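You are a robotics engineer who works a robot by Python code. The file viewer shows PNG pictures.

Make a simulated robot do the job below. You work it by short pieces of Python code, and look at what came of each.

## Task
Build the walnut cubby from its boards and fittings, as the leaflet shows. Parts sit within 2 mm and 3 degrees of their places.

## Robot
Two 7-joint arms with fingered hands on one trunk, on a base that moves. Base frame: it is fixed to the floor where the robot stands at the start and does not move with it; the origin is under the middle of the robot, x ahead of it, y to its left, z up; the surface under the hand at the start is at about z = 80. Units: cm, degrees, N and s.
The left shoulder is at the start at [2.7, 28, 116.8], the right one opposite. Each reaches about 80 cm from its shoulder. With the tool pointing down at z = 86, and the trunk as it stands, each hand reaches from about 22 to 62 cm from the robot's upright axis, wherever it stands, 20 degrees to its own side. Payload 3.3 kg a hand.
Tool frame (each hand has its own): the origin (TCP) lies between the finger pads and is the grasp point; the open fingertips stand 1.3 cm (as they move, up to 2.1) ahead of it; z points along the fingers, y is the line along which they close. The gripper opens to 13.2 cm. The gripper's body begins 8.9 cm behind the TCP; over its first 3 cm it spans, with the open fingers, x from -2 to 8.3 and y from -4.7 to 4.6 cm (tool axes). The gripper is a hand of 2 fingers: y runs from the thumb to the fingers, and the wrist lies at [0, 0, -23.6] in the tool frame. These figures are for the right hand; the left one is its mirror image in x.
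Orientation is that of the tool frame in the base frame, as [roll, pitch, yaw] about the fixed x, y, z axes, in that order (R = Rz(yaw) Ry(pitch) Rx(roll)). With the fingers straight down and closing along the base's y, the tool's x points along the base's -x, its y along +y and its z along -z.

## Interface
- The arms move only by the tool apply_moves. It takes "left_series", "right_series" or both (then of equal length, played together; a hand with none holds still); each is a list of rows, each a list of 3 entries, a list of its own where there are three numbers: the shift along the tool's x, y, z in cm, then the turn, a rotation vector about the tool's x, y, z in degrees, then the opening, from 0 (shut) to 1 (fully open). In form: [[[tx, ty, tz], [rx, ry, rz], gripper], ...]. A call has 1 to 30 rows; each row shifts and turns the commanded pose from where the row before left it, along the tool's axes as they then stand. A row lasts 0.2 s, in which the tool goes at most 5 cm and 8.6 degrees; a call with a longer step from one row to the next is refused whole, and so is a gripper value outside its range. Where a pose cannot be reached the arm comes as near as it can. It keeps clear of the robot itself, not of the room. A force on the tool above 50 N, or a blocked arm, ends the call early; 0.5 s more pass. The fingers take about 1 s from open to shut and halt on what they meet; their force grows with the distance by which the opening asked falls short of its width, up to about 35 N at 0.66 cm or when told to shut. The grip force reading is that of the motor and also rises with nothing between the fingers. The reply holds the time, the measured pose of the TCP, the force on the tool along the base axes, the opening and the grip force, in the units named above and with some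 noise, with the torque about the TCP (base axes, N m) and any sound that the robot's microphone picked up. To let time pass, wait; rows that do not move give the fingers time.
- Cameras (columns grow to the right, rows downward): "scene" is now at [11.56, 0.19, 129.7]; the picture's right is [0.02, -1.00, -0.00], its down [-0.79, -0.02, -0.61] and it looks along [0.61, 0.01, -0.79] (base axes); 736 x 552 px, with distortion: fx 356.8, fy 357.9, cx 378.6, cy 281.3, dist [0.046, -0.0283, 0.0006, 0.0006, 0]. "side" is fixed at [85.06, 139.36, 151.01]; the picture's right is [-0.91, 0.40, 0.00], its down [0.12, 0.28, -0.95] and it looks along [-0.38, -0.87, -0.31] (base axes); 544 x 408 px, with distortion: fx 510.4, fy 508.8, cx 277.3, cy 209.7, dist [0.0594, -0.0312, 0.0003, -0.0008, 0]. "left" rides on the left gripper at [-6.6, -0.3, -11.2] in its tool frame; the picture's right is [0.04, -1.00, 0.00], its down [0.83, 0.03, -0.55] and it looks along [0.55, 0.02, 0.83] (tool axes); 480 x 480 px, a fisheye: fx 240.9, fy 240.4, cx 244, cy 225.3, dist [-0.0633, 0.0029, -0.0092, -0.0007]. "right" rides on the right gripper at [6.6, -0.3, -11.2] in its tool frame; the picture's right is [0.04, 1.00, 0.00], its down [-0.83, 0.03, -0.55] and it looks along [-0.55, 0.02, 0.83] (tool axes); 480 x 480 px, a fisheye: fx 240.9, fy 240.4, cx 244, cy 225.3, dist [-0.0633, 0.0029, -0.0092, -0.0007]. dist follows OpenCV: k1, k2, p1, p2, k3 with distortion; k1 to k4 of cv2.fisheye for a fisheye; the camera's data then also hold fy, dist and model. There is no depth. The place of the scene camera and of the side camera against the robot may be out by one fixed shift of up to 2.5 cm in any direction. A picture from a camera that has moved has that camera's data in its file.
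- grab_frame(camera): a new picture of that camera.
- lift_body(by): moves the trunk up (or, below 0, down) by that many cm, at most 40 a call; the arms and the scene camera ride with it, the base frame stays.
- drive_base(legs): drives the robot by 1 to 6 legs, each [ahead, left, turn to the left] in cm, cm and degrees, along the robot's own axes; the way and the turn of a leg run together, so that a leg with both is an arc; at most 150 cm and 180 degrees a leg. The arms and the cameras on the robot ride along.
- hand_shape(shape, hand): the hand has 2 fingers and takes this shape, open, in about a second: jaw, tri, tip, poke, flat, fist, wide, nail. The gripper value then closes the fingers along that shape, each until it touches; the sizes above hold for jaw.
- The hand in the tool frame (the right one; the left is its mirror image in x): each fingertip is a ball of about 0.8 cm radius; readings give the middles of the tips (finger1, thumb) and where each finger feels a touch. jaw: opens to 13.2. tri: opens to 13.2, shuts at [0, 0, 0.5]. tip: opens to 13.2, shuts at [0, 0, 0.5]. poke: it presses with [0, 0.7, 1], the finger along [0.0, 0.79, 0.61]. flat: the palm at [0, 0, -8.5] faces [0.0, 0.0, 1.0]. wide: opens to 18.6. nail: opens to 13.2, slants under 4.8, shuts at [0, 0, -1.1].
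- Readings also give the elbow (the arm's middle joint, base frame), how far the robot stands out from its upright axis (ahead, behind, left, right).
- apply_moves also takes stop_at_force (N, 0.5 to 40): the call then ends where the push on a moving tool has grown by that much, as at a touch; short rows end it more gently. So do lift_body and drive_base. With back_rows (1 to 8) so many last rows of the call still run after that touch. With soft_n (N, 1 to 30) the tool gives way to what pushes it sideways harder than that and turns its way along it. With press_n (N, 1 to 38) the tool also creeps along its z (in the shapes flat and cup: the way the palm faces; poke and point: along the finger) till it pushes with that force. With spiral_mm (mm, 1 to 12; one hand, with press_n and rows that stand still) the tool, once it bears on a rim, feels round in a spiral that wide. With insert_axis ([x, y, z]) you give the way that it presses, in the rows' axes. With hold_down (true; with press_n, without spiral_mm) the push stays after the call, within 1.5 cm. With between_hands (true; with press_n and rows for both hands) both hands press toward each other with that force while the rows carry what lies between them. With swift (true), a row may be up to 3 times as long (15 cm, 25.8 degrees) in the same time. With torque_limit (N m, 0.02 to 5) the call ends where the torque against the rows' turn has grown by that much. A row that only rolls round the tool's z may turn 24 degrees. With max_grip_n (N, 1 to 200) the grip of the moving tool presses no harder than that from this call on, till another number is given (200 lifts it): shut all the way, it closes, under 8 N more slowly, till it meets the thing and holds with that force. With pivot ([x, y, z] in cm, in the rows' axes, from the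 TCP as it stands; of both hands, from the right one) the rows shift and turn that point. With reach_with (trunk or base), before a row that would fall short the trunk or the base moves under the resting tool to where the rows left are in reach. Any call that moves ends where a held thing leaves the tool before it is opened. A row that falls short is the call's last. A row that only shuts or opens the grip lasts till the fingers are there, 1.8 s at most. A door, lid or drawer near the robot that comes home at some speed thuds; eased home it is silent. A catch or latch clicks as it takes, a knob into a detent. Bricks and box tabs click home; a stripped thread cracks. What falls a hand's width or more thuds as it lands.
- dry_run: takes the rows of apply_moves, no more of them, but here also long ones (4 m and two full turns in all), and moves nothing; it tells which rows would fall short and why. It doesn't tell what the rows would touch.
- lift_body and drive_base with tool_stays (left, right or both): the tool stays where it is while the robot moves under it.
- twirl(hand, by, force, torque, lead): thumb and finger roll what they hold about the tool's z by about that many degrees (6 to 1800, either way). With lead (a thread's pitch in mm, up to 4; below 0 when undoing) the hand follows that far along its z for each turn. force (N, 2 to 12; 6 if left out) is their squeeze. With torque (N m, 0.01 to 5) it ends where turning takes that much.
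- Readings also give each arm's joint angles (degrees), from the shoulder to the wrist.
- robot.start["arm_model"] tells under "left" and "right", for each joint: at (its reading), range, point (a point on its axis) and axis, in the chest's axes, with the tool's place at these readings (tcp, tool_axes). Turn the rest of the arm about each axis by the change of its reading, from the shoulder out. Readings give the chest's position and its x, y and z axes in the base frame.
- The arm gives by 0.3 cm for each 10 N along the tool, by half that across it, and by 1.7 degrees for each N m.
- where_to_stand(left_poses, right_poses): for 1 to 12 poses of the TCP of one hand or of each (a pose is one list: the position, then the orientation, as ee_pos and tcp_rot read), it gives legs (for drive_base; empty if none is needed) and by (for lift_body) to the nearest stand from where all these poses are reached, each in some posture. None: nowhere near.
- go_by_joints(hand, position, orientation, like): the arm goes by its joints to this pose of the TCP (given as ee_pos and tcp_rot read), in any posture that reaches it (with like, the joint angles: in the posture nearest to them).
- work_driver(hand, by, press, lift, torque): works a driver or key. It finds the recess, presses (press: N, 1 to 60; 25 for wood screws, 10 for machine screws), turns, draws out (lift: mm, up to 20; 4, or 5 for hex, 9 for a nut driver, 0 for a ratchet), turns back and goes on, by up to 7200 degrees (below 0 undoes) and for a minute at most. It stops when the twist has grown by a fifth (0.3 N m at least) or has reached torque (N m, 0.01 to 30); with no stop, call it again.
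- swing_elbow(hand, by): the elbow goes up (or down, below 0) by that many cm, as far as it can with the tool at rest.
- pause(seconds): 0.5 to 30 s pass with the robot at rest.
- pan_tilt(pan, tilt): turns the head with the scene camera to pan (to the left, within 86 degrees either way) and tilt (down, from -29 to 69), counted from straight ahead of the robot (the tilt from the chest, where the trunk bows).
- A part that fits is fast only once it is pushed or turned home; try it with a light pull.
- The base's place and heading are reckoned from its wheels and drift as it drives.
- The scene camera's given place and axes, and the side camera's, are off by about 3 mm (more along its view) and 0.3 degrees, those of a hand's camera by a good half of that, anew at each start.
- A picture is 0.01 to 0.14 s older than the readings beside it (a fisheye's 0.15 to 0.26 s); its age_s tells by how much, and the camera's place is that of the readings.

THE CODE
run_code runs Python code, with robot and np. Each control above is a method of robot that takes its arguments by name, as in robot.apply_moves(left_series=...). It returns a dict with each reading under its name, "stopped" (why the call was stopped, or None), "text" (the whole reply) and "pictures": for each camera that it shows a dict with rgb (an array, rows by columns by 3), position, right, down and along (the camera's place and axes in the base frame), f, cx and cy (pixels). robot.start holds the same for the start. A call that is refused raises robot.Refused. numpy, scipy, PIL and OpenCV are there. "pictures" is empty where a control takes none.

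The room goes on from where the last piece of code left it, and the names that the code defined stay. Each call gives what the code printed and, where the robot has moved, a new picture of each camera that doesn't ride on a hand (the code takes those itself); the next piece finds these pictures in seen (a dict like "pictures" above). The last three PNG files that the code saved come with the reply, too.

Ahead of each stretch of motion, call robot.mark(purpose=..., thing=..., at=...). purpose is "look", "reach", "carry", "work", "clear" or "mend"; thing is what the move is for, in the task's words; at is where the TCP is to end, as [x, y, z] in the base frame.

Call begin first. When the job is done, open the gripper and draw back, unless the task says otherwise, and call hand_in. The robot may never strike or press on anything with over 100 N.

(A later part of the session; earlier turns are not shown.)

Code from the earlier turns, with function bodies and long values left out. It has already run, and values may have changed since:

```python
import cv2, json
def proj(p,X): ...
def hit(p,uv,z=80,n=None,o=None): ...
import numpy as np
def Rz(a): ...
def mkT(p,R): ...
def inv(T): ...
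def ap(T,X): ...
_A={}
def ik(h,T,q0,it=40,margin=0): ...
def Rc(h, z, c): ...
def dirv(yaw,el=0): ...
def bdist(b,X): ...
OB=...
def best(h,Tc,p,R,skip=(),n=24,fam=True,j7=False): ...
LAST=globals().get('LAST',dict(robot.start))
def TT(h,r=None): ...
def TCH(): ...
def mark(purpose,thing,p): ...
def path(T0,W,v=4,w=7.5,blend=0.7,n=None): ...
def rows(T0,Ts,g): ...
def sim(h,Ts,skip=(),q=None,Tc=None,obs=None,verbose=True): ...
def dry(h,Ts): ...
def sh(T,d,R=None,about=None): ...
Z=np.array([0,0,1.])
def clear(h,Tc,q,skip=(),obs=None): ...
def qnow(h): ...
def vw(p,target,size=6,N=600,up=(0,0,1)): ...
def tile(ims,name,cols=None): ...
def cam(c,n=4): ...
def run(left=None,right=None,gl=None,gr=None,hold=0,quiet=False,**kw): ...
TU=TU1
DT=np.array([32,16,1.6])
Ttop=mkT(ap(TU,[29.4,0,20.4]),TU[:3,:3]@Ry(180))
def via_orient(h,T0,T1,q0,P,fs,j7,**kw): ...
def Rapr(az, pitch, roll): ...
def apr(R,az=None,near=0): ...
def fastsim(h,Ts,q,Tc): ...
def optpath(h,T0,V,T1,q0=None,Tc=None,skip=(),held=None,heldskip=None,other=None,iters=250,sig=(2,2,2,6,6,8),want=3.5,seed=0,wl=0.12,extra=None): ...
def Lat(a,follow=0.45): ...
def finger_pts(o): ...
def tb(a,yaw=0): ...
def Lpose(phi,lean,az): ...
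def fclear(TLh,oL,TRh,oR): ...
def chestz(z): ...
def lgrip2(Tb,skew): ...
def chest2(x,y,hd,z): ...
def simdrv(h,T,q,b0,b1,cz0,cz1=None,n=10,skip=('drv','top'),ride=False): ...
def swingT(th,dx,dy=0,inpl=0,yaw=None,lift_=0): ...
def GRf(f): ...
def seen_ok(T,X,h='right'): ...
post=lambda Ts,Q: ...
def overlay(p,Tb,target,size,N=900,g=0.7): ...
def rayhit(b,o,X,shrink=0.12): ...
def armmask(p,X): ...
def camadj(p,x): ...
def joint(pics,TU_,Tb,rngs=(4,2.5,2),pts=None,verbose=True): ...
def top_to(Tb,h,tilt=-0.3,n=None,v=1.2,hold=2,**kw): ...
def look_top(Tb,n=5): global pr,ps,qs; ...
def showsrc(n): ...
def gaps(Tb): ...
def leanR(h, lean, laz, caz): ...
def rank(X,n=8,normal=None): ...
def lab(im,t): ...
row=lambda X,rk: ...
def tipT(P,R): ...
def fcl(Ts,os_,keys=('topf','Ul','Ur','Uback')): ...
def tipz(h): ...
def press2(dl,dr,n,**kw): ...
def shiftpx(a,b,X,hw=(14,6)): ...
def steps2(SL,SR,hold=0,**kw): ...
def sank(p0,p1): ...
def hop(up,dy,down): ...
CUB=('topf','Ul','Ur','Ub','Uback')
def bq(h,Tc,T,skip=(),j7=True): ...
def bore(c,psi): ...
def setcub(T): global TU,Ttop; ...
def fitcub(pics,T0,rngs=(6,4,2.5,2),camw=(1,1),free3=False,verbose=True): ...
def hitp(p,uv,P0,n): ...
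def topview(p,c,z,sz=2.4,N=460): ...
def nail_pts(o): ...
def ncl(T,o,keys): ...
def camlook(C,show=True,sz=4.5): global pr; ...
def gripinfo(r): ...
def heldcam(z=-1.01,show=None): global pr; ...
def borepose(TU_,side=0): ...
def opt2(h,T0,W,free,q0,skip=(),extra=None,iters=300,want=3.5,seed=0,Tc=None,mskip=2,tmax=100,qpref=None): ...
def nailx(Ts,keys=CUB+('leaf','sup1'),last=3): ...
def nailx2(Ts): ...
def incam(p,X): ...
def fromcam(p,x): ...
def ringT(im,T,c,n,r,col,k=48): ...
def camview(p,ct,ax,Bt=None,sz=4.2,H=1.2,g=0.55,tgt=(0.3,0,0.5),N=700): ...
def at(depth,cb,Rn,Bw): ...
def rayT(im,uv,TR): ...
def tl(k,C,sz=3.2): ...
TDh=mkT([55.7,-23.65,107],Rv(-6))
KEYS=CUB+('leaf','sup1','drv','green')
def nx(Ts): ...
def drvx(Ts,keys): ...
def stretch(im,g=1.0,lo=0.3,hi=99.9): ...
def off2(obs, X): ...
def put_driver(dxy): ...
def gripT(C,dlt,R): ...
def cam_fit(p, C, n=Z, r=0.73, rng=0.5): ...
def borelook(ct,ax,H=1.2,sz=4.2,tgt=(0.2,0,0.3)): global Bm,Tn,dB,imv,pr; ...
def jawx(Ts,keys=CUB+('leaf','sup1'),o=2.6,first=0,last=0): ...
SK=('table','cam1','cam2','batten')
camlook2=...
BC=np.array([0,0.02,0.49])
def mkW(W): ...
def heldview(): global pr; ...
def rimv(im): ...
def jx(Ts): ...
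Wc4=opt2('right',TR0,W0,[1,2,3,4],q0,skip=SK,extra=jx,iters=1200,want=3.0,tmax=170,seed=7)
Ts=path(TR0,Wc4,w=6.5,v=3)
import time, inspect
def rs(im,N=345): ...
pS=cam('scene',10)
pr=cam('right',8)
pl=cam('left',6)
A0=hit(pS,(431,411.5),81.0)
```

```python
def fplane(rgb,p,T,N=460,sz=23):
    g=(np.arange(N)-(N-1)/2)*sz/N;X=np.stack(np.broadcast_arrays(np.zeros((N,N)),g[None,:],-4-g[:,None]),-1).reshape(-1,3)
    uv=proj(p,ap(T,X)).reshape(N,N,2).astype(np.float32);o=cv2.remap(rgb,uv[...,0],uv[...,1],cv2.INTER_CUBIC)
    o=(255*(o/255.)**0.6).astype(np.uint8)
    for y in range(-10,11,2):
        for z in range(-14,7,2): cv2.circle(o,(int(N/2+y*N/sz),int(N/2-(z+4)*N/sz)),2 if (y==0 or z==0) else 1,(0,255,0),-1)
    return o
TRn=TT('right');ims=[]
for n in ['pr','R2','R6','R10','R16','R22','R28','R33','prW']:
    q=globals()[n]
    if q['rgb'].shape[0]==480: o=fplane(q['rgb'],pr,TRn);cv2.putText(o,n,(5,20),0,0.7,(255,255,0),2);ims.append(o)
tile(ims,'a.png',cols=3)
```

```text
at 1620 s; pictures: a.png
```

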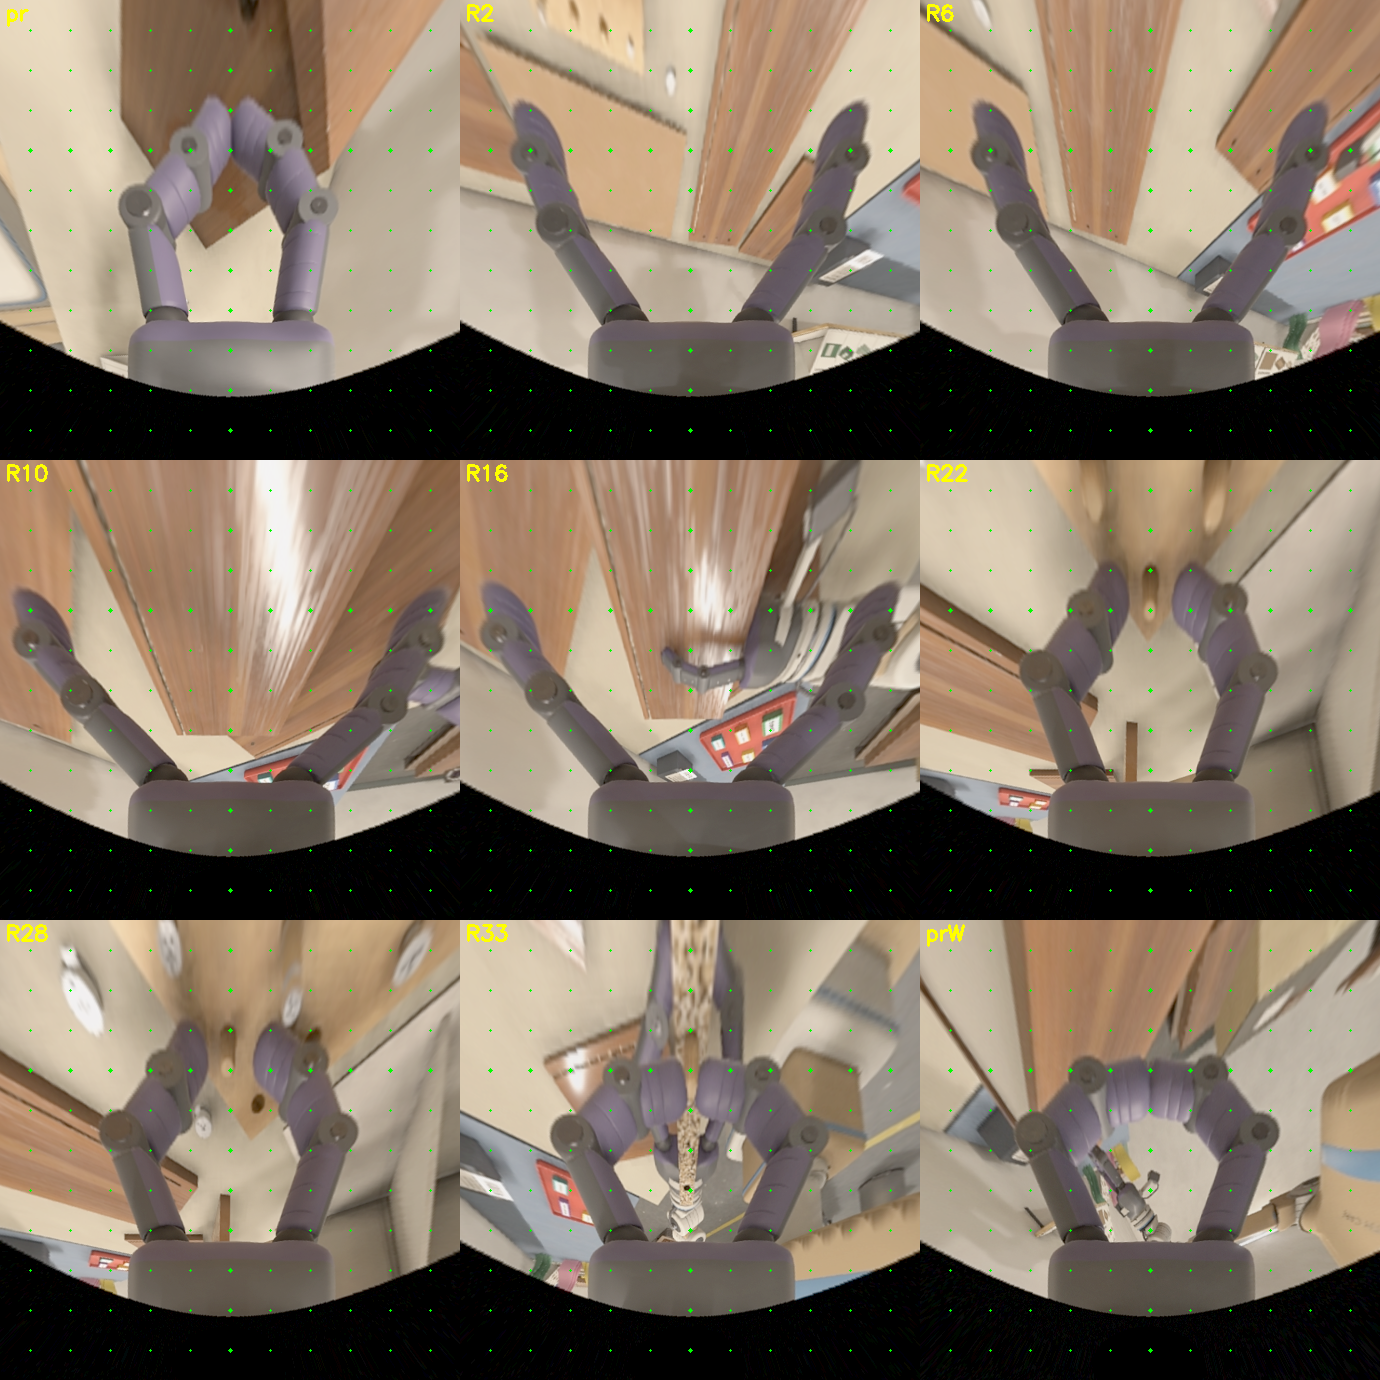

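```python
B0,dB0=borepose(TU,0);azb=np.degrees(np.arctan2(dB0[1],dB0[0]))
def Lpush(P,l=38,yaw=0,t=7.45):
    # left pose with the ball of finger1 at P
    R=leanR('left',l,azb+yaw,azb+yaw+90);return mkT(P-R@np.array([0,t,0.5]),R)
def dry2(L,R,gl,gr):
    n=max(len(L),len(R));L=list(L)+[L[-1]]*(n-len(L));R=list(R)+[R[-1]]*(n-len(R))
    r=robot.dry_run(left_series=rows(TT('left'),L,np.full(n,gl)),right_series=rows(TT('right'),R,np.full(n,gr)));print(r['text'] if isinstance(r,dict) else r)
TRin=mkT(B0-dB0*(0.5+0.7),Rc('right',dB0,Z))
PL=B0-dB0*(0.95+0.76)
for l,yaw in ((38,0),(38,-25)):
    TLp=Lpush(PL,l,yaw);print(TLp.round(2))
    TLh=sh(TLp,Z*6-dB0*2.5)
    Lp=path(TT('left'),[sh(TT('left'),Z*4),TLh,sh(TLp,-dB0*0.9),TLp],v=4,w=8)
    print(len(Lp));ql=sim('left',Lp,skip=SK)
    Rp=path(TT('right'),[Wc4[4],Wc4[5],TRin],v=5,w=12);qr=sim('right',Rp,skip=SK)
    dry2(Lp,Rp,0.72,0.1)
```

```text
[[  0.8   -0.47   0.37  43.67]
 [ -0.6   -0.63   0.49  30.52]
 [ -0.    -0.62  -0.79 102.48]
 [  0.     0.     0.     1.  ]]
10
sim left n 10 err 4.9@7 clear 1.1 topf@9 margin 1 j2@5 qend [  93.  -22. -115.   81.  -83.  -16.   52.]
sim right n 7 err 0.0@5 clear 3.6 self@6 margin 26 j4@0 qend [ -9.  15. -47.  88.  10.  19.  96.]
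left hand would fall short: row 5, 6, 7, 8, 9, 10 (row 5: the arm would meet the robot's body; short by 1.0 cm and 3.0 degrees; no clear posture reaches the last pose from here; it does with the base -7.1 cm ahead and -7.1 to the left; it does with the tool turned by [1.0, -13.0, -7.0] degrees about the base axes; with reach_with the robot looks for a place from which the rows are in reach)
left fingertips at the last pose, as now bent (base frame): [[49.4, 20.7, 101.7], [49.8, 21.1, 102.4]]
right fingertips at the last pose, as now bent (base frame): [[46.5, 17.3, 97.5], [45.7, 18.2, 97.5]]
[[  0.48  -0.69   0.54  45.24]
 [ -0.88  -0.37   0.29  28.7 ]
 [ -0.    -0.62  -0.79 102.48]
 [  0.     0.     0.     1.  ]]
12
sim left n 12 err 2.4@9 clear 0.4 topf@11 margin 1 j2@7 qend [  89.  -22. -113.   83.  -83.  -31.   32.]
sim right n 7 err 0.0@5 clear 3.6 self@6 margin 26 j4@0 qend [ -9.  15. -47.  88.  10.  19.  96.]
left hand would fall short: row 7, 8, 9, 10, 11, 12 (row 7: the arm would meet the robot's body; short by 1.5 cm and 6.0 degrees; another posture of the arm reaches the last pose; with reach_with the robot looks for a place from which the rows are in reach)
left fingertips at the last pose, as now bent (base frame): [[50.6, 18.6, 101.7], [51.1, 18.8, 102.5]]
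right fingertips at the last pose, as now bent (base frame): [[46.5, 17.3, 97.5], [45.7, 18.2, 97.5]]
at 1620 s; pictures: scene, side
```

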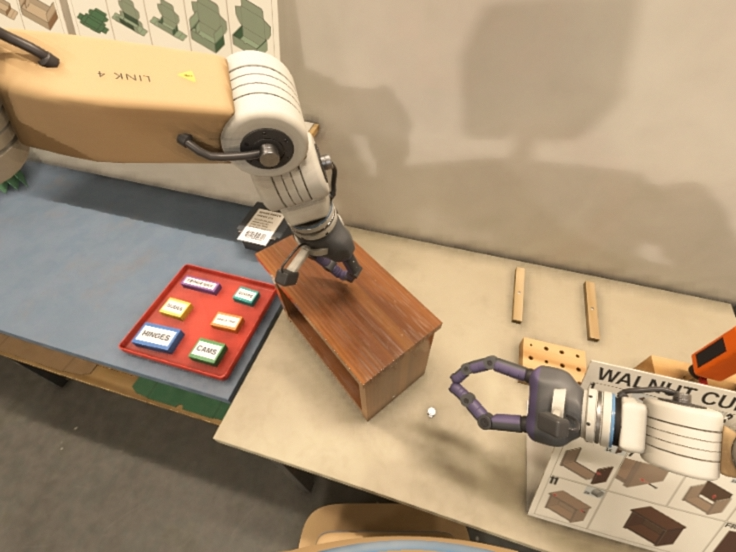

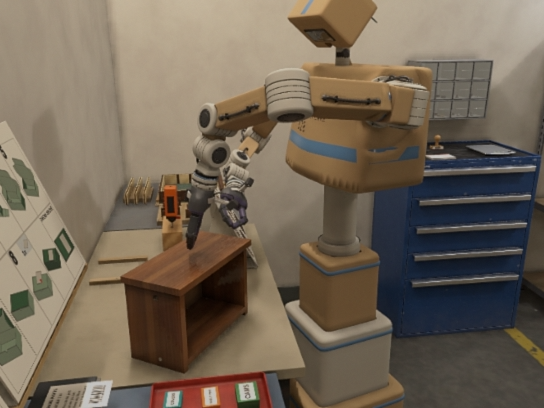

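```python
def fing(o,s=1):
    a=np.clip(o/13.2,0,1);J=np.array([[0.8,0.5],[2.05,-1.1],[3.95,-3.85],[2.75,-8.7]])*(1-a)+np.array([[7.45,0.5],[6.9,-1.6],[5.95,-4.7],[2.85,-8.7]])*a
    J[2,0]+=1.6*a*(1-a);J[1,0]+=0.6*a*(1-a)
    P=[];r=[]
    for i,(n,r0,r1) in enumerate(((3,0.77,1.0),(4,1.05,1.1),(5,1.2,1.1))):
        for t in np.arange(n)/n: q=J[i]*(1-t)+J[i+1]*t;P.append([0,s*q[0],q[1]]);r.append(r0+(r1-r0)*t)
    return np.array(P),np.array(r)
def handm(h,o):
    sx=1 if h=='right' else -1;a,ra=fing(o,1);b,rb=fing(o,-1)
    B=np.array([[0,y,z,2.3] for y in(-2.5,0,2.5) for z in(-11,-13.5)]+[[0,0,-17,4.2],[0,0,-20,4.4],[0,0,-24,4.6],[sx*6.6,-0.3,-11.6,2.1],[sx*6.8,-0.3,-13.5,2.0],[sx*4,0,-13,1.4]])
    return np.r_[a,b,B[:,:3]],np.r_[ra,rb,B[:,3]]
def Rbore(rho,beta=0,d=None):
    d=dB0 if d is None else d;fr=np.cross(Z,d);c=np.cos(np.radians(rho))*Z+np.sin(np.radians(rho))*fr
    return Rc('right',np.cos(np.radians(beta))*d-np.sin(np.radians(beta))*c,c)
def Lpose(P,az,pit,roll,o,s):
    z=dirv(az,0)*np.cos(np.radians(pit))-Z*np.sin(np.radians(pit));R=Rc('left',z,dirv(az+180,0)*np.sin(np.radians(pit))-Z*np.cos(np.radians(pit)))@Rz(roll)
    return mkT(P-R@fing(o,s)[0][0],R)
def geo(TR_,TLs,o,s):
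    PR,rR=handm('right',1.47);XR=ap(TR_,PR);PLm,rL=handm('left',o);i0=0 if s==1 else 12;cc=[];hh=[];tt=[]
    for k,T in enumerate(TLs):
        X=ap(T,PLm);e=np.min([bdist(OB[q],X) for q in CUB],0)-rL;e[i0:i0+3]+=[5,0.8,0.4];cc.append(e.min())
        if k==0:
            d=np.linalg.norm(X[:,None]-XR[None],axis=-1)-rL[:,None]-rR[None];tt.append(d[i0:i0+4,:24].min());d[i0:i0+4,:24]=9;hh.append(d.min())
    return min(cc),min(hh),min(tt)
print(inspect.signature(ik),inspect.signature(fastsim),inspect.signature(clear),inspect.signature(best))
import itertools
res=[];t0=time.time()
P1=B0-dB0*(0.65+0.72);P2=B0-dB0*(0.2+0.72)
for rho in (0,20,40,60):
    R=Rbore(rho);TR_=mkT(B0-dB0*0.72-R@np.array([0,0,0.5]),R)
    for az,pit,roll,o,s in itertools.product((-30,-15,0,15,30),(30,45,60,75),range(0,360,30),(5,9,13.2),(1,-1)):
        g=geo(TR_,[Lpose(P1,az,pit,roll,o,s),Lpose(P2,az,pit,roll,o,s)],o,s)
        if g[0]>0.1 and g[1]>0.6 and g[2]>-0.05: res.append((rho,az,pit,roll,o,s)+tuple(np.round(g,2)))
print(len(res),time.time()-t0)
for x in sorted(res,key=lambda x:-min(x[6],0.8)-min(x[7],2)*0.3-3*x[8])[:60]: print([float(v) for v in x])
```

```text
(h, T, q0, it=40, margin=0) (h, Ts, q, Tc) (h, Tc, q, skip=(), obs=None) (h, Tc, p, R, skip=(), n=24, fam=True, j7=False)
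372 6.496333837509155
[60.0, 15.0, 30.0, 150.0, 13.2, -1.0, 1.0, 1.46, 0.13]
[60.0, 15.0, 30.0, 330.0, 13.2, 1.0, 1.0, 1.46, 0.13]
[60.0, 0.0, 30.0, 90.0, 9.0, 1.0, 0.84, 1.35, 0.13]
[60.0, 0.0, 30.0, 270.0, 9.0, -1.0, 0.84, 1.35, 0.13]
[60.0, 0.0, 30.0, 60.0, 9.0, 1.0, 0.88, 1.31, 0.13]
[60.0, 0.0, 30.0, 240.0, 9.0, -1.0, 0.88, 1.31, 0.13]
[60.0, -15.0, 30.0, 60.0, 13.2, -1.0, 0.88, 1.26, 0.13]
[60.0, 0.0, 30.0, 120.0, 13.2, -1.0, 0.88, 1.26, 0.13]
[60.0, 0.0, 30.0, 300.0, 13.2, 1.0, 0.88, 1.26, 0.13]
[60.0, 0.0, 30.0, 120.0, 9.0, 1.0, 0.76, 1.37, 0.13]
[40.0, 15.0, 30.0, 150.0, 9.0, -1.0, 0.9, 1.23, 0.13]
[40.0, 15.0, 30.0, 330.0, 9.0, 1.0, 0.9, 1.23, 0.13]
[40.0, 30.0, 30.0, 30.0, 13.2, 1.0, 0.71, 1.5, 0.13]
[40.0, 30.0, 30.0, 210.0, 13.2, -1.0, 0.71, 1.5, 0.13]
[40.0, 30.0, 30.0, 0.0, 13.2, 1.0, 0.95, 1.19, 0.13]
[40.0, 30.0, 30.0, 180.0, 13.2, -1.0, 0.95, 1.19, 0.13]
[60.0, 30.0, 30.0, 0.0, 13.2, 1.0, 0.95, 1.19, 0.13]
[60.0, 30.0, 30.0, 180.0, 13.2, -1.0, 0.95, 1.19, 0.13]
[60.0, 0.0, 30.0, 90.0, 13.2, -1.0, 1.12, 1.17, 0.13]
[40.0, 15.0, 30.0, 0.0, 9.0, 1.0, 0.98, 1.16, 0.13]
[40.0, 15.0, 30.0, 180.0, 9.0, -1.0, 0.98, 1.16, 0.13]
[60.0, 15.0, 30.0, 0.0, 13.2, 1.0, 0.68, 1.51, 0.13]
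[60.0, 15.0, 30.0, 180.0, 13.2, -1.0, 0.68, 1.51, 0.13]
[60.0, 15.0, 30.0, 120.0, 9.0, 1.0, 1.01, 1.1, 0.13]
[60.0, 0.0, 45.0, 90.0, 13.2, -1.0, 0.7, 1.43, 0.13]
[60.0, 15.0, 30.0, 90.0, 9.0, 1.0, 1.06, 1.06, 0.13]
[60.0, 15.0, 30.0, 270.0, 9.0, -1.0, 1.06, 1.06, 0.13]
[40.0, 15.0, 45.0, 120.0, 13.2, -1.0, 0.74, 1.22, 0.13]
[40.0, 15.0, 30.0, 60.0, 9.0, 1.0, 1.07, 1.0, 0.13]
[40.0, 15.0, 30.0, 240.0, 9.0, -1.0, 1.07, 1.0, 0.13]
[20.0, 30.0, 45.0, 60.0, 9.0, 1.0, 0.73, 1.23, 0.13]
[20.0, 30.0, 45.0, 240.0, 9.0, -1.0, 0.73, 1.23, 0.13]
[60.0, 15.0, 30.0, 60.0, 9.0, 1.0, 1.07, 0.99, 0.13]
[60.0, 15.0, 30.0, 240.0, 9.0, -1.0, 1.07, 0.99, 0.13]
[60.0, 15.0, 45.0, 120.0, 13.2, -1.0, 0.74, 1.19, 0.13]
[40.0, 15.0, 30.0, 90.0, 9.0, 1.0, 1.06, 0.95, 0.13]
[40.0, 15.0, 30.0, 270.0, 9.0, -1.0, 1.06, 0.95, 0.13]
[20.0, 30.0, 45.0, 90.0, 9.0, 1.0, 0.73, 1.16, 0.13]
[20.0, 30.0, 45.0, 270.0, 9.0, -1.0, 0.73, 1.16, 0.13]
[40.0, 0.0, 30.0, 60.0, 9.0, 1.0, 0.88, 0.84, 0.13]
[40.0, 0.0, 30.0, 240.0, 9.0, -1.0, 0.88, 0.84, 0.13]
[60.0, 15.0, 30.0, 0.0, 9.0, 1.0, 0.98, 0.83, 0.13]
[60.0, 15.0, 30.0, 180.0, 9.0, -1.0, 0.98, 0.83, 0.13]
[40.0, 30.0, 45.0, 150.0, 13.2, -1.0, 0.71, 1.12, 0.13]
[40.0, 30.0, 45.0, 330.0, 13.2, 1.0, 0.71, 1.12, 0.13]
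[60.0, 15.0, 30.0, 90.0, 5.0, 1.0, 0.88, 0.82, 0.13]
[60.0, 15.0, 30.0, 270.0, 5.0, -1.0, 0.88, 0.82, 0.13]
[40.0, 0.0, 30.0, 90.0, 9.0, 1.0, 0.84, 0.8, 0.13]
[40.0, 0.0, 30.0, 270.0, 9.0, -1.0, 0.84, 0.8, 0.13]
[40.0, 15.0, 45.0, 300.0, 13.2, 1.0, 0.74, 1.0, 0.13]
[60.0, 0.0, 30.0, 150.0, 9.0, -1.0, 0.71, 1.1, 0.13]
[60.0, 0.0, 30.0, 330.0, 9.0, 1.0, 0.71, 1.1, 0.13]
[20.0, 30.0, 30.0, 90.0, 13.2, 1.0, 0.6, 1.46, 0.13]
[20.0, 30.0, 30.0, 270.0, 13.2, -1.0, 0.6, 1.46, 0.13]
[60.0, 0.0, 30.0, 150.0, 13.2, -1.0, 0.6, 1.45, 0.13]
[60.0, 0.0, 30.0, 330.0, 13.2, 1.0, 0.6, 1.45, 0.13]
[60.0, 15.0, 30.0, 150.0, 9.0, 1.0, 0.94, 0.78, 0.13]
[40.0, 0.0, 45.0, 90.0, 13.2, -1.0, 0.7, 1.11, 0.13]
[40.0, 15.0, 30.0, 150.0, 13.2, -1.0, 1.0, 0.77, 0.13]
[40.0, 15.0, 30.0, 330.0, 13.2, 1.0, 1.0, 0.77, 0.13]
at 1620 s; pictures: none, as the robot has not moved
```

```python
Tc=TCH();ql0=qnow('left');qr0=qnow('right');TL0=TT('left');print(ql0.round(),qr0.round())
QR={}
for rho in (0,20,40,60):
    R=Rbore(rho);TR_=mkT(B0-dB0*0.72-R@np.array([0,0,0.5]),R);Q,E=fastsim('right',path(TT('right'),[sh(TR_,-dB0*5),TR_],v=4,w=8),qr0,Tc);QR[rho]=Q[-1]
    c,w=clear('right',Tc,Q,SK);print(rho,Q[-1].round(),max(E),c[-1],w[-1])
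out=[];cache={};A=_A['left'];t0=time.time()
for x in res:
    rho,az,pit,roll,o,s=x[:6];key=(az,pit,roll,o,s)
    if key not in cache:
        T=Lpose(P1,az,pit,roll,o,s);Tl=path(TL0,[sh(T,-T[:3,2]*5+Z*3),T],v=5,w=12);Q,E=fastsim('left',Tl,ql0,Tc);m=np.minimum(Q-A['lo'],A['hi']-Q).min(1)
        c,w=clear('left',Tc,Q[-1:],SK+CUB);cache[key]=(Q[-1],max(E),m.min(),m[-1],c[0],w[0],len(Tl))
    q,e,m,ml,c,w,n=cache[key]
    if e<0.3 and m>2: out.append((x,q,m,ml,c,w,n))
print(len(out),time.time()-t0)
for x,q,m,ml,c,w,n in sorted(out,key=lambda t:-min(t[3],20)-2*min(t[4],5))[:40]: print([float(v) for v in x],q.round(),'marg %.0f %.0f clear %.1f %s n %d'%(m,ml,c,w,n))
```

```text
[  99.    6. -114.   80.  -59.    2.   47.] [  5.  52. -48. 119. -18.  -2.  85.]
0 [-10.  15. -45.  88.   8.  19.  96.] 4.250526819175001e-06 3.5492215653691916 self
20 [ -9.  16. -48.  88.  11.  19.  77.] 1.1553081365893362e-05 3.40012399163069 topf
40 [ -8.  17. -51.  88.  14.  18.  59.] 3.2429771526227275e-05 3.320000004877906 topf
60 [ -6.  18. -53.  88.  16.  18.  40.] 2.5251143911157042e-05 3.320907446348707 topf
22 6.112763166427612
[60.0, -30.0, 30.0, 270.0, 13.2, 1.0, 0.11, 1.2, 0.08] [  32.   26. -110.  100.   40.  -31.   39.] marg 22 37 clear 2.4 self n 11
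[60.0, -30.0, 30.0, 240.0, 13.2, 1.0, 0.38, 0.96, 0.13] [  25.   22. -105.  101.   42.  -34.   59.] marg 20 42 clear 0.7 self n 13
[60.0, -15.0, 30.0, 300.0, 13.2, 1.0, 0.32, 1.28, 0.13] [  37.   17. -126.   97.   67.  -47.    9.] marg 4 17 clear 1.1 self n 9
[60.0, -30.0, 30.0, 210.0, 13.2, 1.0, 0.56, 0.7, 0.13] [ 20.  18. -98. 104.  42. -38.  80.] marg 19 40 clear -1.3 self n 15
[60.0, -15.0, 30.0, 270.0, 13.2, 1.0, 0.64, 1.21, 0.13] [  30.   12. -121.   93.   68.  -45.   33.] marg 3 16 clear -0.1 self n 12
[20.0, -15.0, 45.0, 330.0, 5.0, 1.0, 0.23, 1.24, 0.13] [  81.   -2. -131.  112.  -37.  -66.   98.] marg 12 16 clear -1.0 self n 7
[40.0, -15.0, 45.0, 330.0, 5.0, 1.0, 0.23, 0.98, 0.13] [  81.   -2. -131.  112.  -37.  -66.   98.] marg 12 16 clear -1.0 self n 7
[40.0, -15.0, 30.0, 240.0, 9.0, -1.0, 0.37, 0.77, 0.07] [  36.   17. -103.  111.   59.  -58.   51.] marg 3 25 clear -3.9 self n 14
[60.0, -15.0, 30.0, 240.0, 9.0, -1.0, 0.37, 1.39, 0.13] [  36.   17. -103.  111.   59.  -58.   51.] marg 3 25 clear -3.9 self n 14
[60.0, -15.0, 30.0, 240.0, 5.0, -1.0, 0.11, 0.88, 0.13] [  33.   16. -103.  109.   61.  -55.   49.] marg 3 23 clear -4.0 self n 14
[60.0, 0.0, 30.0, 300.0, 13.2, 1.0, 0.88, 1.26, 0.13] [  54.   -8. -129.   93.  -63.  -97.  154.] marg 8 15 clear -4.3 self n 10
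[20.0, 0.0, 45.0, 60.0, 9.0, 1.0, 0.34, 0.74, 0.11] [  90.  -19. -126.  104.  -73.  -50.   56.] marg 3 4 clear 0.5 self n 8
[40.0, 0.0, 45.0, 60.0, 9.0, 1.0, 0.34, 1.37, 0.13] [  90.  -19. -126.  104.  -73.  -50.   56.] marg 3 4 clear 0.5 self n 8
[60.0, 0.0, 45.0, 60.0, 9.0, 1.0, 0.34, 0.83, 0.13] [  90.  -19. -126.  104.  -73.  -50.   56.] marg 3 4 clear 0.5 self n 8
[40.0, -15.0, 30.0, 270.0, 9.0, -1.0, 0.37, 0.74, 0.05] [  83.   -8. -130.  112.  -39.  -80.  163.] marg 9 9 clear -2.6 self n 12
[60.0, -15.0, 30.0, 270.0, 9.0, -1.0, 0.37, 1.36, 0.13] [  83.   -8. -130.  112.  -39.  -80.  163.] marg 9 9 clear -2.6 self n 12
[20.0, -15.0, 45.0, 150.0, 5.0, -1.0, 0.23, 1.24, 0.13] [  91.  -17. -144.  112.  -39.  -61.  -58.] marg 3 3 clear -1.0 self n 16
[40.0, -15.0, 45.0, 150.0, 5.0, -1.0, 0.23, 0.98, 0.13] [  91.  -17. -144.  112.  -39.  -61.  -58.] marg 3 3 clear -1.0 self n 16
[60.0, -15.0, 30.0, 270.0, 5.0, -1.0, 0.57, 0.8, 0.07] [  82.   -8. -143.  112.    3.  -82.  132.] marg 4 4 clear -3.5 self n 12
[40.0, 0.0, 30.0, 240.0, 9.0, -1.0, 0.88, 0.84, 0.13] [  64.    3. -114.  110.  -32.  -94.  169.] marg 3 3 clear -4.3 self n 15
[60.0, 0.0, 30.0, 240.0, 9.0, -1.0, 0.88, 1.31, 0.13] [  64.    3. -114.  110.  -32.  -94.  169.] marg 3 3 clear -4.3 self n 15
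[60.0, 0.0, 30.0, 240.0, 5.0, -1.0, 0.11, 0.89, 0.13] [  64.    0. -119.  107.  -27.  -95.  169.] marg 3 3 clear -5.4 self n 15
at 1620 s; pictures: none, as the robot has not moved
```

```python
res=[];t0=time.time()
for rho in (0,20,40,60):
    R=Rbore(rho);TR_=mkT(B0-dB0*0.72-R@np.array([0,0,0.5]),R)
    for az,pit,roll,o in itertools.product((-15,0,15,30,45),(30,40,50,60),range(0,360,30),(6,9.5,13.2)):
        g=geo(TR_,[Lpose(P1,az,pit,roll,o,1),Lpose(P2,az,pit,roll,o,1)],o,1)
        if g[0]>0.4 and g[1]>0.9 and g[2]>0.05: res.append((rho,az,pit,roll,o,1)+tuple(np.round(g,2)))
keys=sorted(set(x[1:5] for x in res));print(len(res),len(keys))
Tb=mkT([6.21,20.0,0],Rz(13.9));print(Tc.round(2))
def Tcb(x,y,yaw,dz=0): return sh(mkT([x,y,0],Rz(yaw))@inv(Tb)@Tc,Z*dz)
OUT={}
for b in ((-2,20,14,0),(-2,12,14,0),(4,8,14,0),(-2,14,0,0),(-6,16,14,-6),(0,4,14,0),(-2,20,14,-10)):
    Tc2=Tcb(*b);TL2=Tc2@inv(Tc)@TL0;o_=[]
    for key in keys:
        T=Lpose(P1,*key,1);Tl=path(TL2,[sh(T,-T[:3,2]*5+Z*3),T],v=8,w=20);Q,E=fastsim('left',Tl,ql0,Tc2);m=np.minimum(Q-A['lo'],A['hi']-Q).min(1)
        if max(E)<0.3 and m.min()>4:
            c,w=clear('left',Tc2,Q[-1:],SK+CUB)
            if c[0]>1.5: o_.append((key,Q[-1],m.min(),m[-1],c[0],w[0],len(Tl)))
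    OUT[b]=o_;print('base',b,len(o_),round(time.time()-t0))
    for k,q,m,ml,c,w,n in sorted(o_,key=lambda t:-min(t[3],20)-2*min(t[4],5)+t[6])[:5]: print('   ',k,[(x[0],float(x[6]),float(x[7])) for x in res if x[1:5]==k],q.round(),'marg %.0f %.0f clear %.1f %s n %d'%(m,ml,c,w,n))
```

```text
120 87
[[  0.97  -0.24   0.01   6.77]
 [  0.24   0.97   0.    19.78]
 [ -0.     0.     1.   137.56]
 [  0.     0.     0.     1.  ]]
base (-2, 20, 14, 0) 7 5
    (-15, 30, 270, 13.2) [(60, 0.64, 1.21)] [  45.    9. -124.   84.   46.  -51.   62.] marg 20 23 clear 2.4 self n 8
    (0, 30, 0, 9.5) [(40, 0.52, 0.99), (60, 0.52, 1.21)] [  79.  -12. -136.   93.  -49.  -73.   92.] marg 11 11 clear 2.7 self n 5
    (-15, 30, 330, 6) [(40, 0.51, 1.24), (60, 0.51, 0.93)] [  71.    4. -142.   94.   29.  -61.   40.] marg 5 5 clear 4.6 self n 5
    (0, 30, 330, 9.5) [(40, 0.7, 1.02), (60, 0.7, 1.19)] [  74.  -10. -136.   91.  -36.  -77.  108.] marg 11 11 clear 1.8 self n 6
    (-15, 40, 90, 6) [(60, 0.49, 1.26)] [  97.  -18. -142.   94.  -26.  -46.  -12.] marg 5 5 clear 7.7 self n 8
base (-2, 12, 14, 0) 9 6
    (-15, 30, 330, 6) [(40, 0.51, 1.24), (60, 0.51, 0.93)] [  62.   25. -128.   98.   36.  -46.   15.] marg 19 19 clear 7.6 self n 5
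    (-15, 30, 270, 13.2) [(60, 0.64, 1.21)] [  40.   25. -111.   91.   41.  -39.   54.] marg 28 36 clear 5.1 self n 8
    (0, 40, 60, 9.5) [(40, 0.41, 1.28), (60, 0.41, 0.97)] [  95.   -3. -136.  101.  -38.  -52.   23.] marg 11 11 clear 9.7 self n 6
    (15, 40, 60, 9.5) [(40, 0.68, 1.27)] [  94.  -15. -134.   93.  -65.  -45.   57.] marg 8 8 clear 7.6 self n 5
    (30, 50, 60, 9.5) [(20, 0.49, 1.31)] [  94.  -18. -129.   81.  -69.  -26.   60.] marg 5 5 clear 9.3 self n 5
base (4, 8, 14, 0) 6 8
    (-15, 30, 330, 6) [(40, 0.51, 1.24), (60, 0.51, 0.93)] [  51.   38. -123.  109.   47.  -41.   -6.] marg 19 24 clear 5.0 self n 5
    (-15, 30, 270, 13.2) [(60, 0.64, 1.21)] [  32.   35. -110.  101.   50.  -33.   43.] marg 20 34 clear 4.3 self n 8
    (30, 50, 60, 9.5) [(20, 0.49, 1.31)] [  95.  -11. -130.  103.  -77.  -34.   76.] marg 6 7 clear 6.0 self n 5
    (0, 40, 60, 9.5) [(40, 0.41, 1.28), (60, 0.41, 0.97)] [  96.    4. -139.  116.  -42.  -64.   29.] marg 8 8 clear 5.4 self n 6
    (30, 50, 90, 9.5) [(20, 0.49, 1.35)] [  99.  -17. -133.   97.  -70.  -27.   44.] marg 6 6 clear 6.6 self n 6
base (-2, 14, 0, 0) 6 9
    (-15, 30, 270, 13.2) [(60, 0.64, 1.21)] [  35.   28. -117.   97.   66.  -46.   44.] marg 13 18 clear 3.8 self n 8
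    (0, 40, 60, 9.5) [(40, 0.41, 1.28), (60, 0.41, 0.97)] [  94.   -1. -137.  111.  -66.  -58.   59.] marg 10 10 clear 6.9 self n 5
    (30, 50, 90, 9.5) [(20, 0.49, 1.35)] [  98.  -15. -134.   88.  -73.  -20.   47.] marg 8 8 clear 9.9 self n 5
    (0, 30, 330, 13.2) [(60, 0.6, 1.45)] [  66.   12. -131.  104.  -71.  -93.  140.] marg 13 13 clear 2.3 self n 6
    (0, 40, 90, 6) [(60, 0.93, 1.3)] [  95.  -12. -142.  107.  -66.  -53.   39.] marg 5 5 clear 5.3 self n 6
base (-6, 16, 14, -6) 14 11
    (-15, 30, 330, 6) [(40, 0.51, 1.24), (60, 0.51, 0.93)] [  75.   18. -126.  101.   15.  -54.   35.] marg 21 21 clear 9.6 self n 5
    (0, 40, 300, 13.2) [(40, 0.6, 0.94), (60, 0.6, 1.62)] [  77.    4. -118.  100.  -45.  -66.  128.] marg 13 27 clear 5.5 self n 7
    (-15, 30, 270, 13.2) [(60, 0.64, 1.21)] [  53.   19. -115.   96.   33.  -52.   65.] marg 28 32 clear 5.0 self n 8
    (0, 30, 0, 9.5) [(40, 0.52, 0.99), (60, 0.52, 1.21)] [  90.   -0. -131.  101.  -37.  -67.   76.] marg 16 16 clear 7.8 self n 5
    (0, 30, 330, 9.5) [(40, 0.7, 1.02), (60, 0.7, 1.19)] [  84.    2. -131.  100.  -28.  -72.   95.] marg 16 16 clear 6.2 self n 6
base (0, 4, 14, 0) 17 12
    (-15, 30, 330, 6) [(40, 0.51, 1.24), (60, 0.51, 0.93)] [  57.   42. -120.  102.   34.  -34.    7.] marg 25 27 clear 10.0 self n 5
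    (0, 30, 300, 13.2) [(60, 0.88, 1.26)] [  47.   31. -127.   97.   60.  -49.   29.] marg 18 20 clear 6.1 self n 7
    (-15, 30, 270, 13.2) [(60, 0.64, 1.21)] [  38.   39. -108.   97.   39.  -29.   54.] marg 26 39 clear 8.1 self n 8
    (30, 50, 60, 9.5) [(20, 0.49, 1.31)] [  96.   -2. -130.   97.  -67.  -35.   59.] marg 13 17 clear 11.7 self n 5
    (15, 40, 0, 9.5) [(20, 0.64, 0.9), (40, 0.64, 1.21)] [  84.   10. -132.  108.  -60.  -68.  103.] marg 10 15 clear 6.3 self n 5
base (-2, 20, 14, -10) 5 14
    (-15, 30, 60, 6) [(60, 0.82, 1.01)] [ 105.   -7. -131.  111.  -34.  -59.   17.] marg 16 16 clear 5.8 self n 6
    (-15, 30, 330, 6) [(40, 0.51, 1.24), (60, 0.51, 0.93)] [  91.    5. -133.  113.   -6.  -68.   70.] marg 14 14 clear 4.2 self n 5
    (-15, 40, 90, 6) [(60, 0.49, 1.26)] [ 110.  -11. -126.  105.  -41.  -40.   -8.] marg 12 12 clear 7.1 self n 8
    (0, 40, 60, 9.5) [(40, 0.41, 1.28), (60, 0.41, 0.97)] [ 109.  -15. -121.  101.  -62.  -38.   44.] marg 8 8 clear 5.8 self n 6
    (-15, 30, 90, 6) [(60, 0.56, 0.93)] [ 110.  -15. -133.  110.  -40.  -56.    1.] marg 8 8 clear 4.8 self n 8
at 1620 s; pictures: none, as the robot has not moved
```

```python
b=(-4,14,14,-3);Tc2=Tcb(*b);M=Tc@inv(Tc2)
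rho=45;R=Rbore(rho);TR_=mkT(B0-dB0*0.72-R@np.array([0,0,0.5]),R)
for key in ((-15,30,330,6),(-10,32,330,7),(-5,33,330,8),(-5,35,320,9)):
    T1,T2=Lpose(P1,*key,1),Lpose(P2,*key,1);print(key,np.round(geo(TR_,[T1,T2],key[3],1),2))
    Lp=path(TL0,[M@sh(T1,-T1[:3,2]*5+Z*3),M@T1],v=5,w=10);Rp=path(TT('right'),[M@sh(TR_,-dB0*5),M@TR_],v=5,w=12)
    sim('left',Lp,skip=SK+KEYS);sim('right',Rp,skip=SK+KEYS)
    dry2(Lp,Rp,key[3]/18.6,0.1)
```

```text
(-15, 30, 330, 6) [0.51 1.38 0.13]
sim left n 9 err 0.0@7 clear 6.4 self@6 margin 19 j3@7 qend [  68.   22. -127.  100.   28.  -51.   23.]
sim right n 6 err 0.0@3 clear 2.6 self@5 margin 28 j4@0 qend [ 10.   9. -49.  76.   9.  12.  60.]
every row is in reach
left fingertips at the last pose, as now bent (base frame): [[57.3, 24.0, 99.0], [57.3, 24.8, 98.7]]
right fingertips at the last pose, as now bent (base frame): [[57.6, 21.1, 100.9], [57.0, 21.8, 100.0]]
(-10, 32, 330, 7) [0.5  1.35 0.13]
sim left n 9 err 0.0@5 clear 5.4 self@6 margin 10 j3@7 qend [  77.   15. -137.  102.   21.  -60.   43.]
sim right n 6 err 0.0@3 clear 2.6 self@5 margin 28 j4@0 qend [ 10.   9. -49.  76.   9.  12.  60.]
every row is in reach
left fingertips at the last pose, as now bent (base frame): [[57.0, 24.5, 98.8], [57.0, 25.3, 98.5]]
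right fingertips at the last pose, as now bent (base frame): [[57.6, 21.1, 100.9], [57.0, 21.8, 100.0]]
(-5, 33, 330, 8) [0.53 1.37 0.13]
sim left n 9 err 0.0@5 clear 4.3 self@6 margin 5 j3@8 qend [  84.    6. -142.  103.   -0.  -67.   74.]
sim right n 6 err 0.0@3 clear 2.6 self@5 margin 28 j4@0 qend [ 10.   9. -49.  76.   9.  12.  60.]
every row is in reach
left fingertips at the last pose, as now bent (base frame): [[56.7, 25.0, 98.6], [56.6, 25.8, 98.3]]
right fingertips at the last pose, as now bent (base frame): [[57.6, 21.1, 100.9], [57.0, 21.8, 100.0]]
(-5, 35, 320, 9) [0.38 1.37 0.13]
sim left n 10 err 0.0@6 clear 4.1 self@7 margin 9 j3@9 qend [  82.    8. -138.  103.   -2.  -66.   82.]
sim right n 6 err 0.0@3 clear 2.6 self@5 margin 28 j4@0 qend [ 10.   9. -49.  76.   9.  12.  60.]
every row is in reach
left fingertips at the last pose, as now bent (base frame): [[56.1, 25.1, 97.8], [55.8, 25.9, 97.5]]
right fingertips at the last pose, as now bent (base frame): [[57.6, 21.1, 100.9], [57.0, 21.8, 100.0]]
at 1620 s; pictures: scene, side
```

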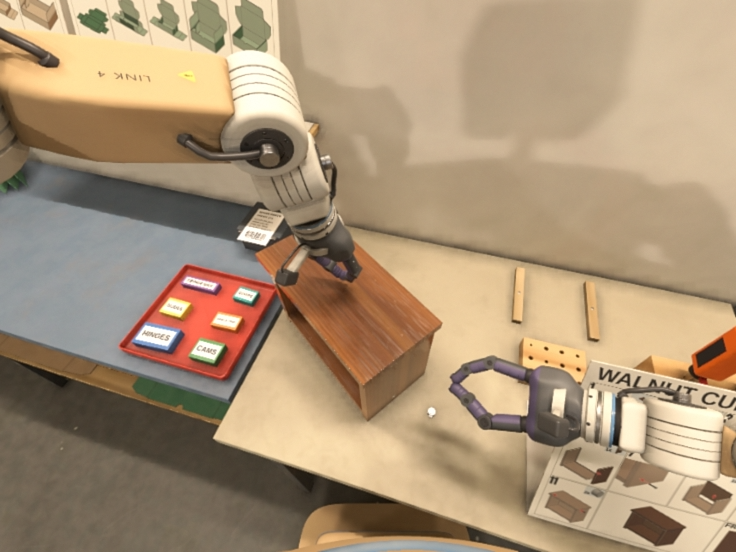

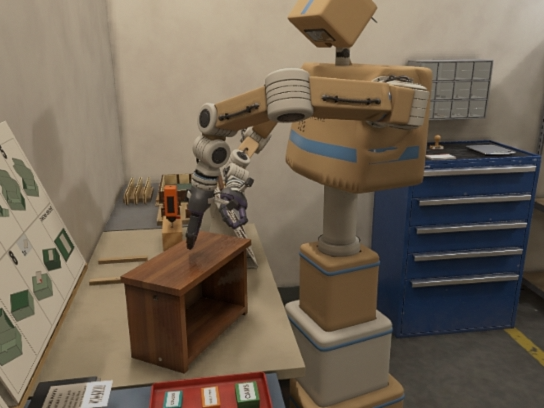

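```python
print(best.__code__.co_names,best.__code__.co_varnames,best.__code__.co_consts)
x=best('right',Tc,TR_[:3,3],TR_[:3,:3],skip=SK);print(x)
print(TDh.round(2))
```

```text
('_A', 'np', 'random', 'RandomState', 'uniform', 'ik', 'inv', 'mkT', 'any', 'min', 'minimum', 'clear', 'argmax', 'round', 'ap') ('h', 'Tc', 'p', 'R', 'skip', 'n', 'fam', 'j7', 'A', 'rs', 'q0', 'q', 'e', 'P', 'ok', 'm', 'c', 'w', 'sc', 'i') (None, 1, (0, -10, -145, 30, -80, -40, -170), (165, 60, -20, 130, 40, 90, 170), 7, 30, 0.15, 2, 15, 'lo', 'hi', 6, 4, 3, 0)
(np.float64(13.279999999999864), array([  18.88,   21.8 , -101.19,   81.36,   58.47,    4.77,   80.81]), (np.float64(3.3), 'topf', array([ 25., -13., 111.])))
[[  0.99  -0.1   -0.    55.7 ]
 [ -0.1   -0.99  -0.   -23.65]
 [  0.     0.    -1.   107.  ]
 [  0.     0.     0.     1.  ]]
at 1620 s; pictures: none, as the robot has not moved
```

```python
CA=np.array([40.6,19.8,81.24])
TpA=gripT(CA,-0.24,leanR('right',8,45,225))
Tdrv=mkT(B0-dB0*13.0,Rbore(0));Tdrv2=sh(Tdrv,-dB0*4)
poses={'pickA':('right',TpA),'bore':('right',TR_),'drv':('right',Tdrv),'drvb':('right',Tdrv2),'fetch':('right',sh(TDh,-Z*13.5)),'push':('left',Lpose(P1,-15,30,330,6,1)),'steady':('left',sh(TL0,-Z*2.5))}
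t0=time.time()
for b in ((6.2,20,14,0),(-4,14,14,-3),(-4,14,14,-8),(-1,12,14,-5),(0,10,14,-5),(-2,12,5,-5),(-3,12,22,-5),(2,8,14,-3)):
    Tc2=Tcb(*b);s=str(b)
    for k,(h,T) in poses.items():
        x=best(h,Tc2,T[:3,3],T[:3,:3],skip=SK+(('drv',) if k=='fetch' else ())+(CUB if k in('push','steady','bore') else ()),n=14)
        s+='\n    '+k+(' none' if x is None else ' sc %.1f q %s clr %.1f %s'%(x[0],x[1].round(),x[2][0],x[2][1]))
    print(s)
print(time.time()-t0)
```

```text
(6.2, 20, 14, 0)
    pickA sc 16.0 q [ 46.   8. -85.  69. -59. -41.  14.] clr 4.0 topf
    bore sc 19.5 q [  19.   22. -102.   81.   59.    5.   81.] clr 4.9 self
    drv sc 19.2 q [-21.  32. -55.  98.  24.  27. 102.] clr 4.8 self
    drvb sc 18.0 q [-41.  14. -10. 100. -26.  32.  79.] clr 4.5 self
    fetch sc 4.2 q [  92.   54. -138.   67.  -46.   18. -140.] clr 1.0 green
    push sc -8.9 q [ -1.  15. -64. 108.  34. -36. -57.] clr -2.2 self
    steady sc 24.1 q [ 100.    3. -123.   78.  -50.    5.   49.] clr 14.5 self
(-4, 14, 14, -3)
    pickA sc 12.1 q [ 49. -11. -48.  26. -45. -51. -37.] clr 4.0 topf
    bore sc 21.1 q [ 33.  14. -98.  70.  48.  -1.  93.] clr 5.3 self
    drv sc 22.6 q [ 17.  32. -90.  93.  48.   6. 122.] clr 5.6 self
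    drvb sc 23.2 q [ 11.  37. -87.  98.  48.  10. 119.] clr 5.8 leaf
    fetch sc 3.7 q [ 67.  29.  -1.   6. -40. -71. 121.] clr 1.0 green
    push sc 33.1 q [  57.   27. -112.  100.   25.  -48.   10.] clr 8.3 self
    steady sc 13.9 q [ 74.  -8. -12.  16. -45. -70. -62.] clr 15.6 self
(-4, 14, 14, -8)
    pickA sc 15.8 q [ 54.  -7. -53.  37. -65. -51. -15.] clr 4.0 topf
    bore sc 19.1 q [ 36.  20. -96.  86.  45.  -9.  87.] clr 4.8 sup1
    drv sc 11.4 q [  42.   31. -125.  104.   73.  -11.  126.] clr 2.8 self
    drvb sc 9.6 q [  26.   41. -107.  111.   60.   -1.  118.] clr 2.4 self
    fetch sc 2.5 q [ 74.  32.  -6.   4. -56. -73. 136.] clr 1.0 green
    push sc 33.4 q [ 52.  31. -95. 110.  14. -53.   4.] clr 8.3 self
    steady sc 4.0 q [  97.  -14. -143.   21.  -51.   48.   28.] clr 14.0 self
(-1, 12, 14, -5)
    pickA sc 12.2 q [ 40. -11. -38.  44. -45. -68. -39.] clr 3.9 leaf
    bore sc 13.7 q [  32.   13. -100.   77.   50.   -7.   87.] clr 3.4 self
    drv sc 13.0 q [ 17.  30. -94. 100.  52.   1. 116.] clr 3.3 self
    drvb sc 12.3 q [ 13.  35. -96. 105.  55.   4. 113.] clr 3.1 self
    fetch sc 4.2 q [ 74.  31. -45.   9. -79. -37. 168.] clr 1.0 green
    push sc 25.8 q [  49.   35. -101.  111.   27.  -49.   -4.] clr 6.5 self
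    steady sc 21.8 q [  96.    1. -115.   42.  -62.   19.   19.] clr 16.1 self
(0, 10, 14, -5)
    pickA sc 8.5 q [ 37. -14. -37.  44. -34. -71. -49.] clr 4.0 topf
    bore sc 9.9 q [ 32.  10. -99.  75.  50.  -8.  86.] clr 2.5 self
    drv sc 9.8 q [ 17.  26. -94.  98.  52.  -0. 114.] clr 2.5 self
    drvb sc 10.5 q [ 13.  31. -96. 103.  55.   3. 111.] clr 2.6 self
    fetch sc 4.2 q [  83.   38. -102.   44.  -75.    7. -153.] clr 1.0 green
    push sc 26.2 q [ 41.  40. -92. 114.  24. -46.  -9.] clr 6.6 self
    steady sc 21.5 q [  97.    7. -113.   49.  -63.   16.   19.] clr 16.8 self
Traceback (most recent call last):
  File "code612", line 10, in <module>
    s+='\n    '+k+(' none' if x is None else ' sc %.1f q %s clr %.1f %s'%(x[0],x[1].round(),x[2][0],x[2][1]))
                                                                               ^^^^^^^^^^
AttributeError: 'NoneType' object has no attribute 'round'
at 1620 s; pictures: none, as the robot has not moved
```

```python
TR0=TT('right');q0=qnow('right')
Th=gripT(CA,3.2,leanR('right',8,45,222))
W=[Ts[11],sh(Ts[6],[-3,-3,0]),mkT([38.5,16.5,89],leanR('right',12,60,205)),Th]
ex=lambda T_:jawx(T_,last=0)
Wp=opt2('right',TR0,W,[0,1,2],q0,skip=SK,extra=ex,iters=350,want=3.2,tmax=60)
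Tp=path(TR0,Wp,v=4,w=8);print(len(Tp));sim('right',Tp,skip=SK);print(jawx(Tp).round(1));dry('right',Tp)
for T in Tp[::2]: print(np.round(T[:3,3],1),np.round(T[:3,2],2),np.round(T[:3,0],2))
```

```text
J 2.0 L 15 clear 3.2 leaf@6 extra 5.0 margin 11 err 0.0 [ 52.   9. -88.  77. -67. -39.  29.]
J 1.8 L 15 clear 3.3 leaf@7 extra 3.2 margin 14 err 0.0 [ 52.   9. -88.  77. -67. -39.  29.]
17
sim right n 17 err 0.0@13 clear 3.3 leaf@9 margin 14 j5@14 qend [ 52.   9. -88.  77. -67. -39.  29.]
[6.  5.2 4.2 3.4 3.2 3.9 4.6 5.1 6.  6.9 7.2 6.8 6.1 5.6 5.2 5.1 5. ]
[ 37.7  18.5 101.2] [ 0.14  0.91 -0.39] [-0.59  0.39  0.71]
[35.5 22.  98.9] [ 0.04  0.88 -0.48] [-0.74  0.35  0.57]
[33.9 24.1 96.4] [-0.04  0.81 -0.59] [-0.87  0.26  0.41]
[34.1 22.7 93.7] [-0.08  0.71 -0.7 ] [-0.96  0.14  0.26]
[34.4 21.  90.9] [-0.1   0.59 -0.8 ] [-0.99 -0.01  0.11]
[35.1 19.6 88.7] [-0.08  0.46 -0.88] [-0.98 -0.19 -0.01]
[37.1 19.8 88.8] [-0.02  0.32 -0.95] [-0.92 -0.37 -0.1 ]
[39.3 19.9 87.5] [ 0.05  0.18 -0.98] [-0.82 -0.55 -0.14]
[40.6 19.7 84.9] [ 0.1   0.1  -0.99] [-0.74 -0.66 -0.14]
at 1620 s; pictures: scene, side
```

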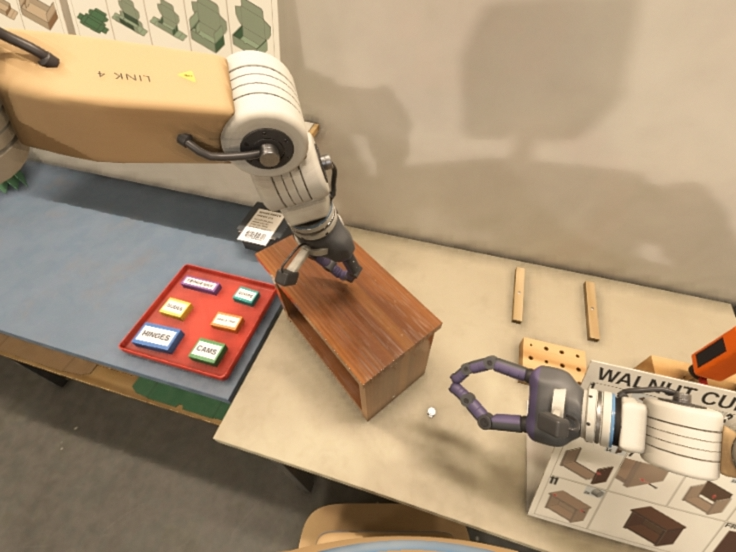

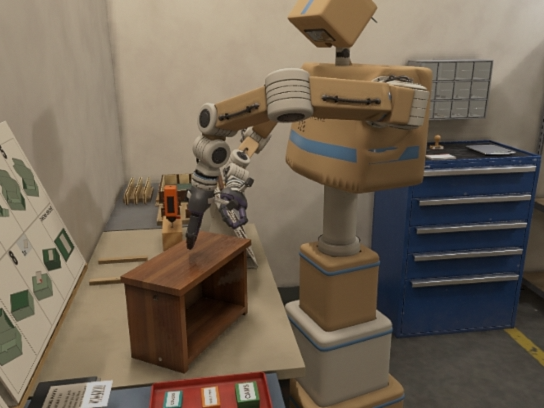

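```python
mark('mend','cam lock',Th[:3,3])
r=run(right=Tp,gr=np.linspace(0.04,0.2,5))
CA=camlook2(CA)
```

```text
t 1624.6 stopped: None chest z 137.57 {}
  right p [40.56 19.74 85.1 ] z [0.098, 0.094, -0.991] y [-0.672, 0.74, 0.003] F [0.9 0.2 0.1] M [ 0.    0.03 -0.01] open 2.76 gf 0.1 tips [[-0.06, 2.11, 0.55], [0.0, -2.21, 0.53]] q [52, 10, -87, 78, -68, -40, 30]
cam [40.49 19.63 81.24] cam - tips: toward camera 0.19, along y -0.06, up -3.37
at 1625 s; pictures: scene, side, a.png
```

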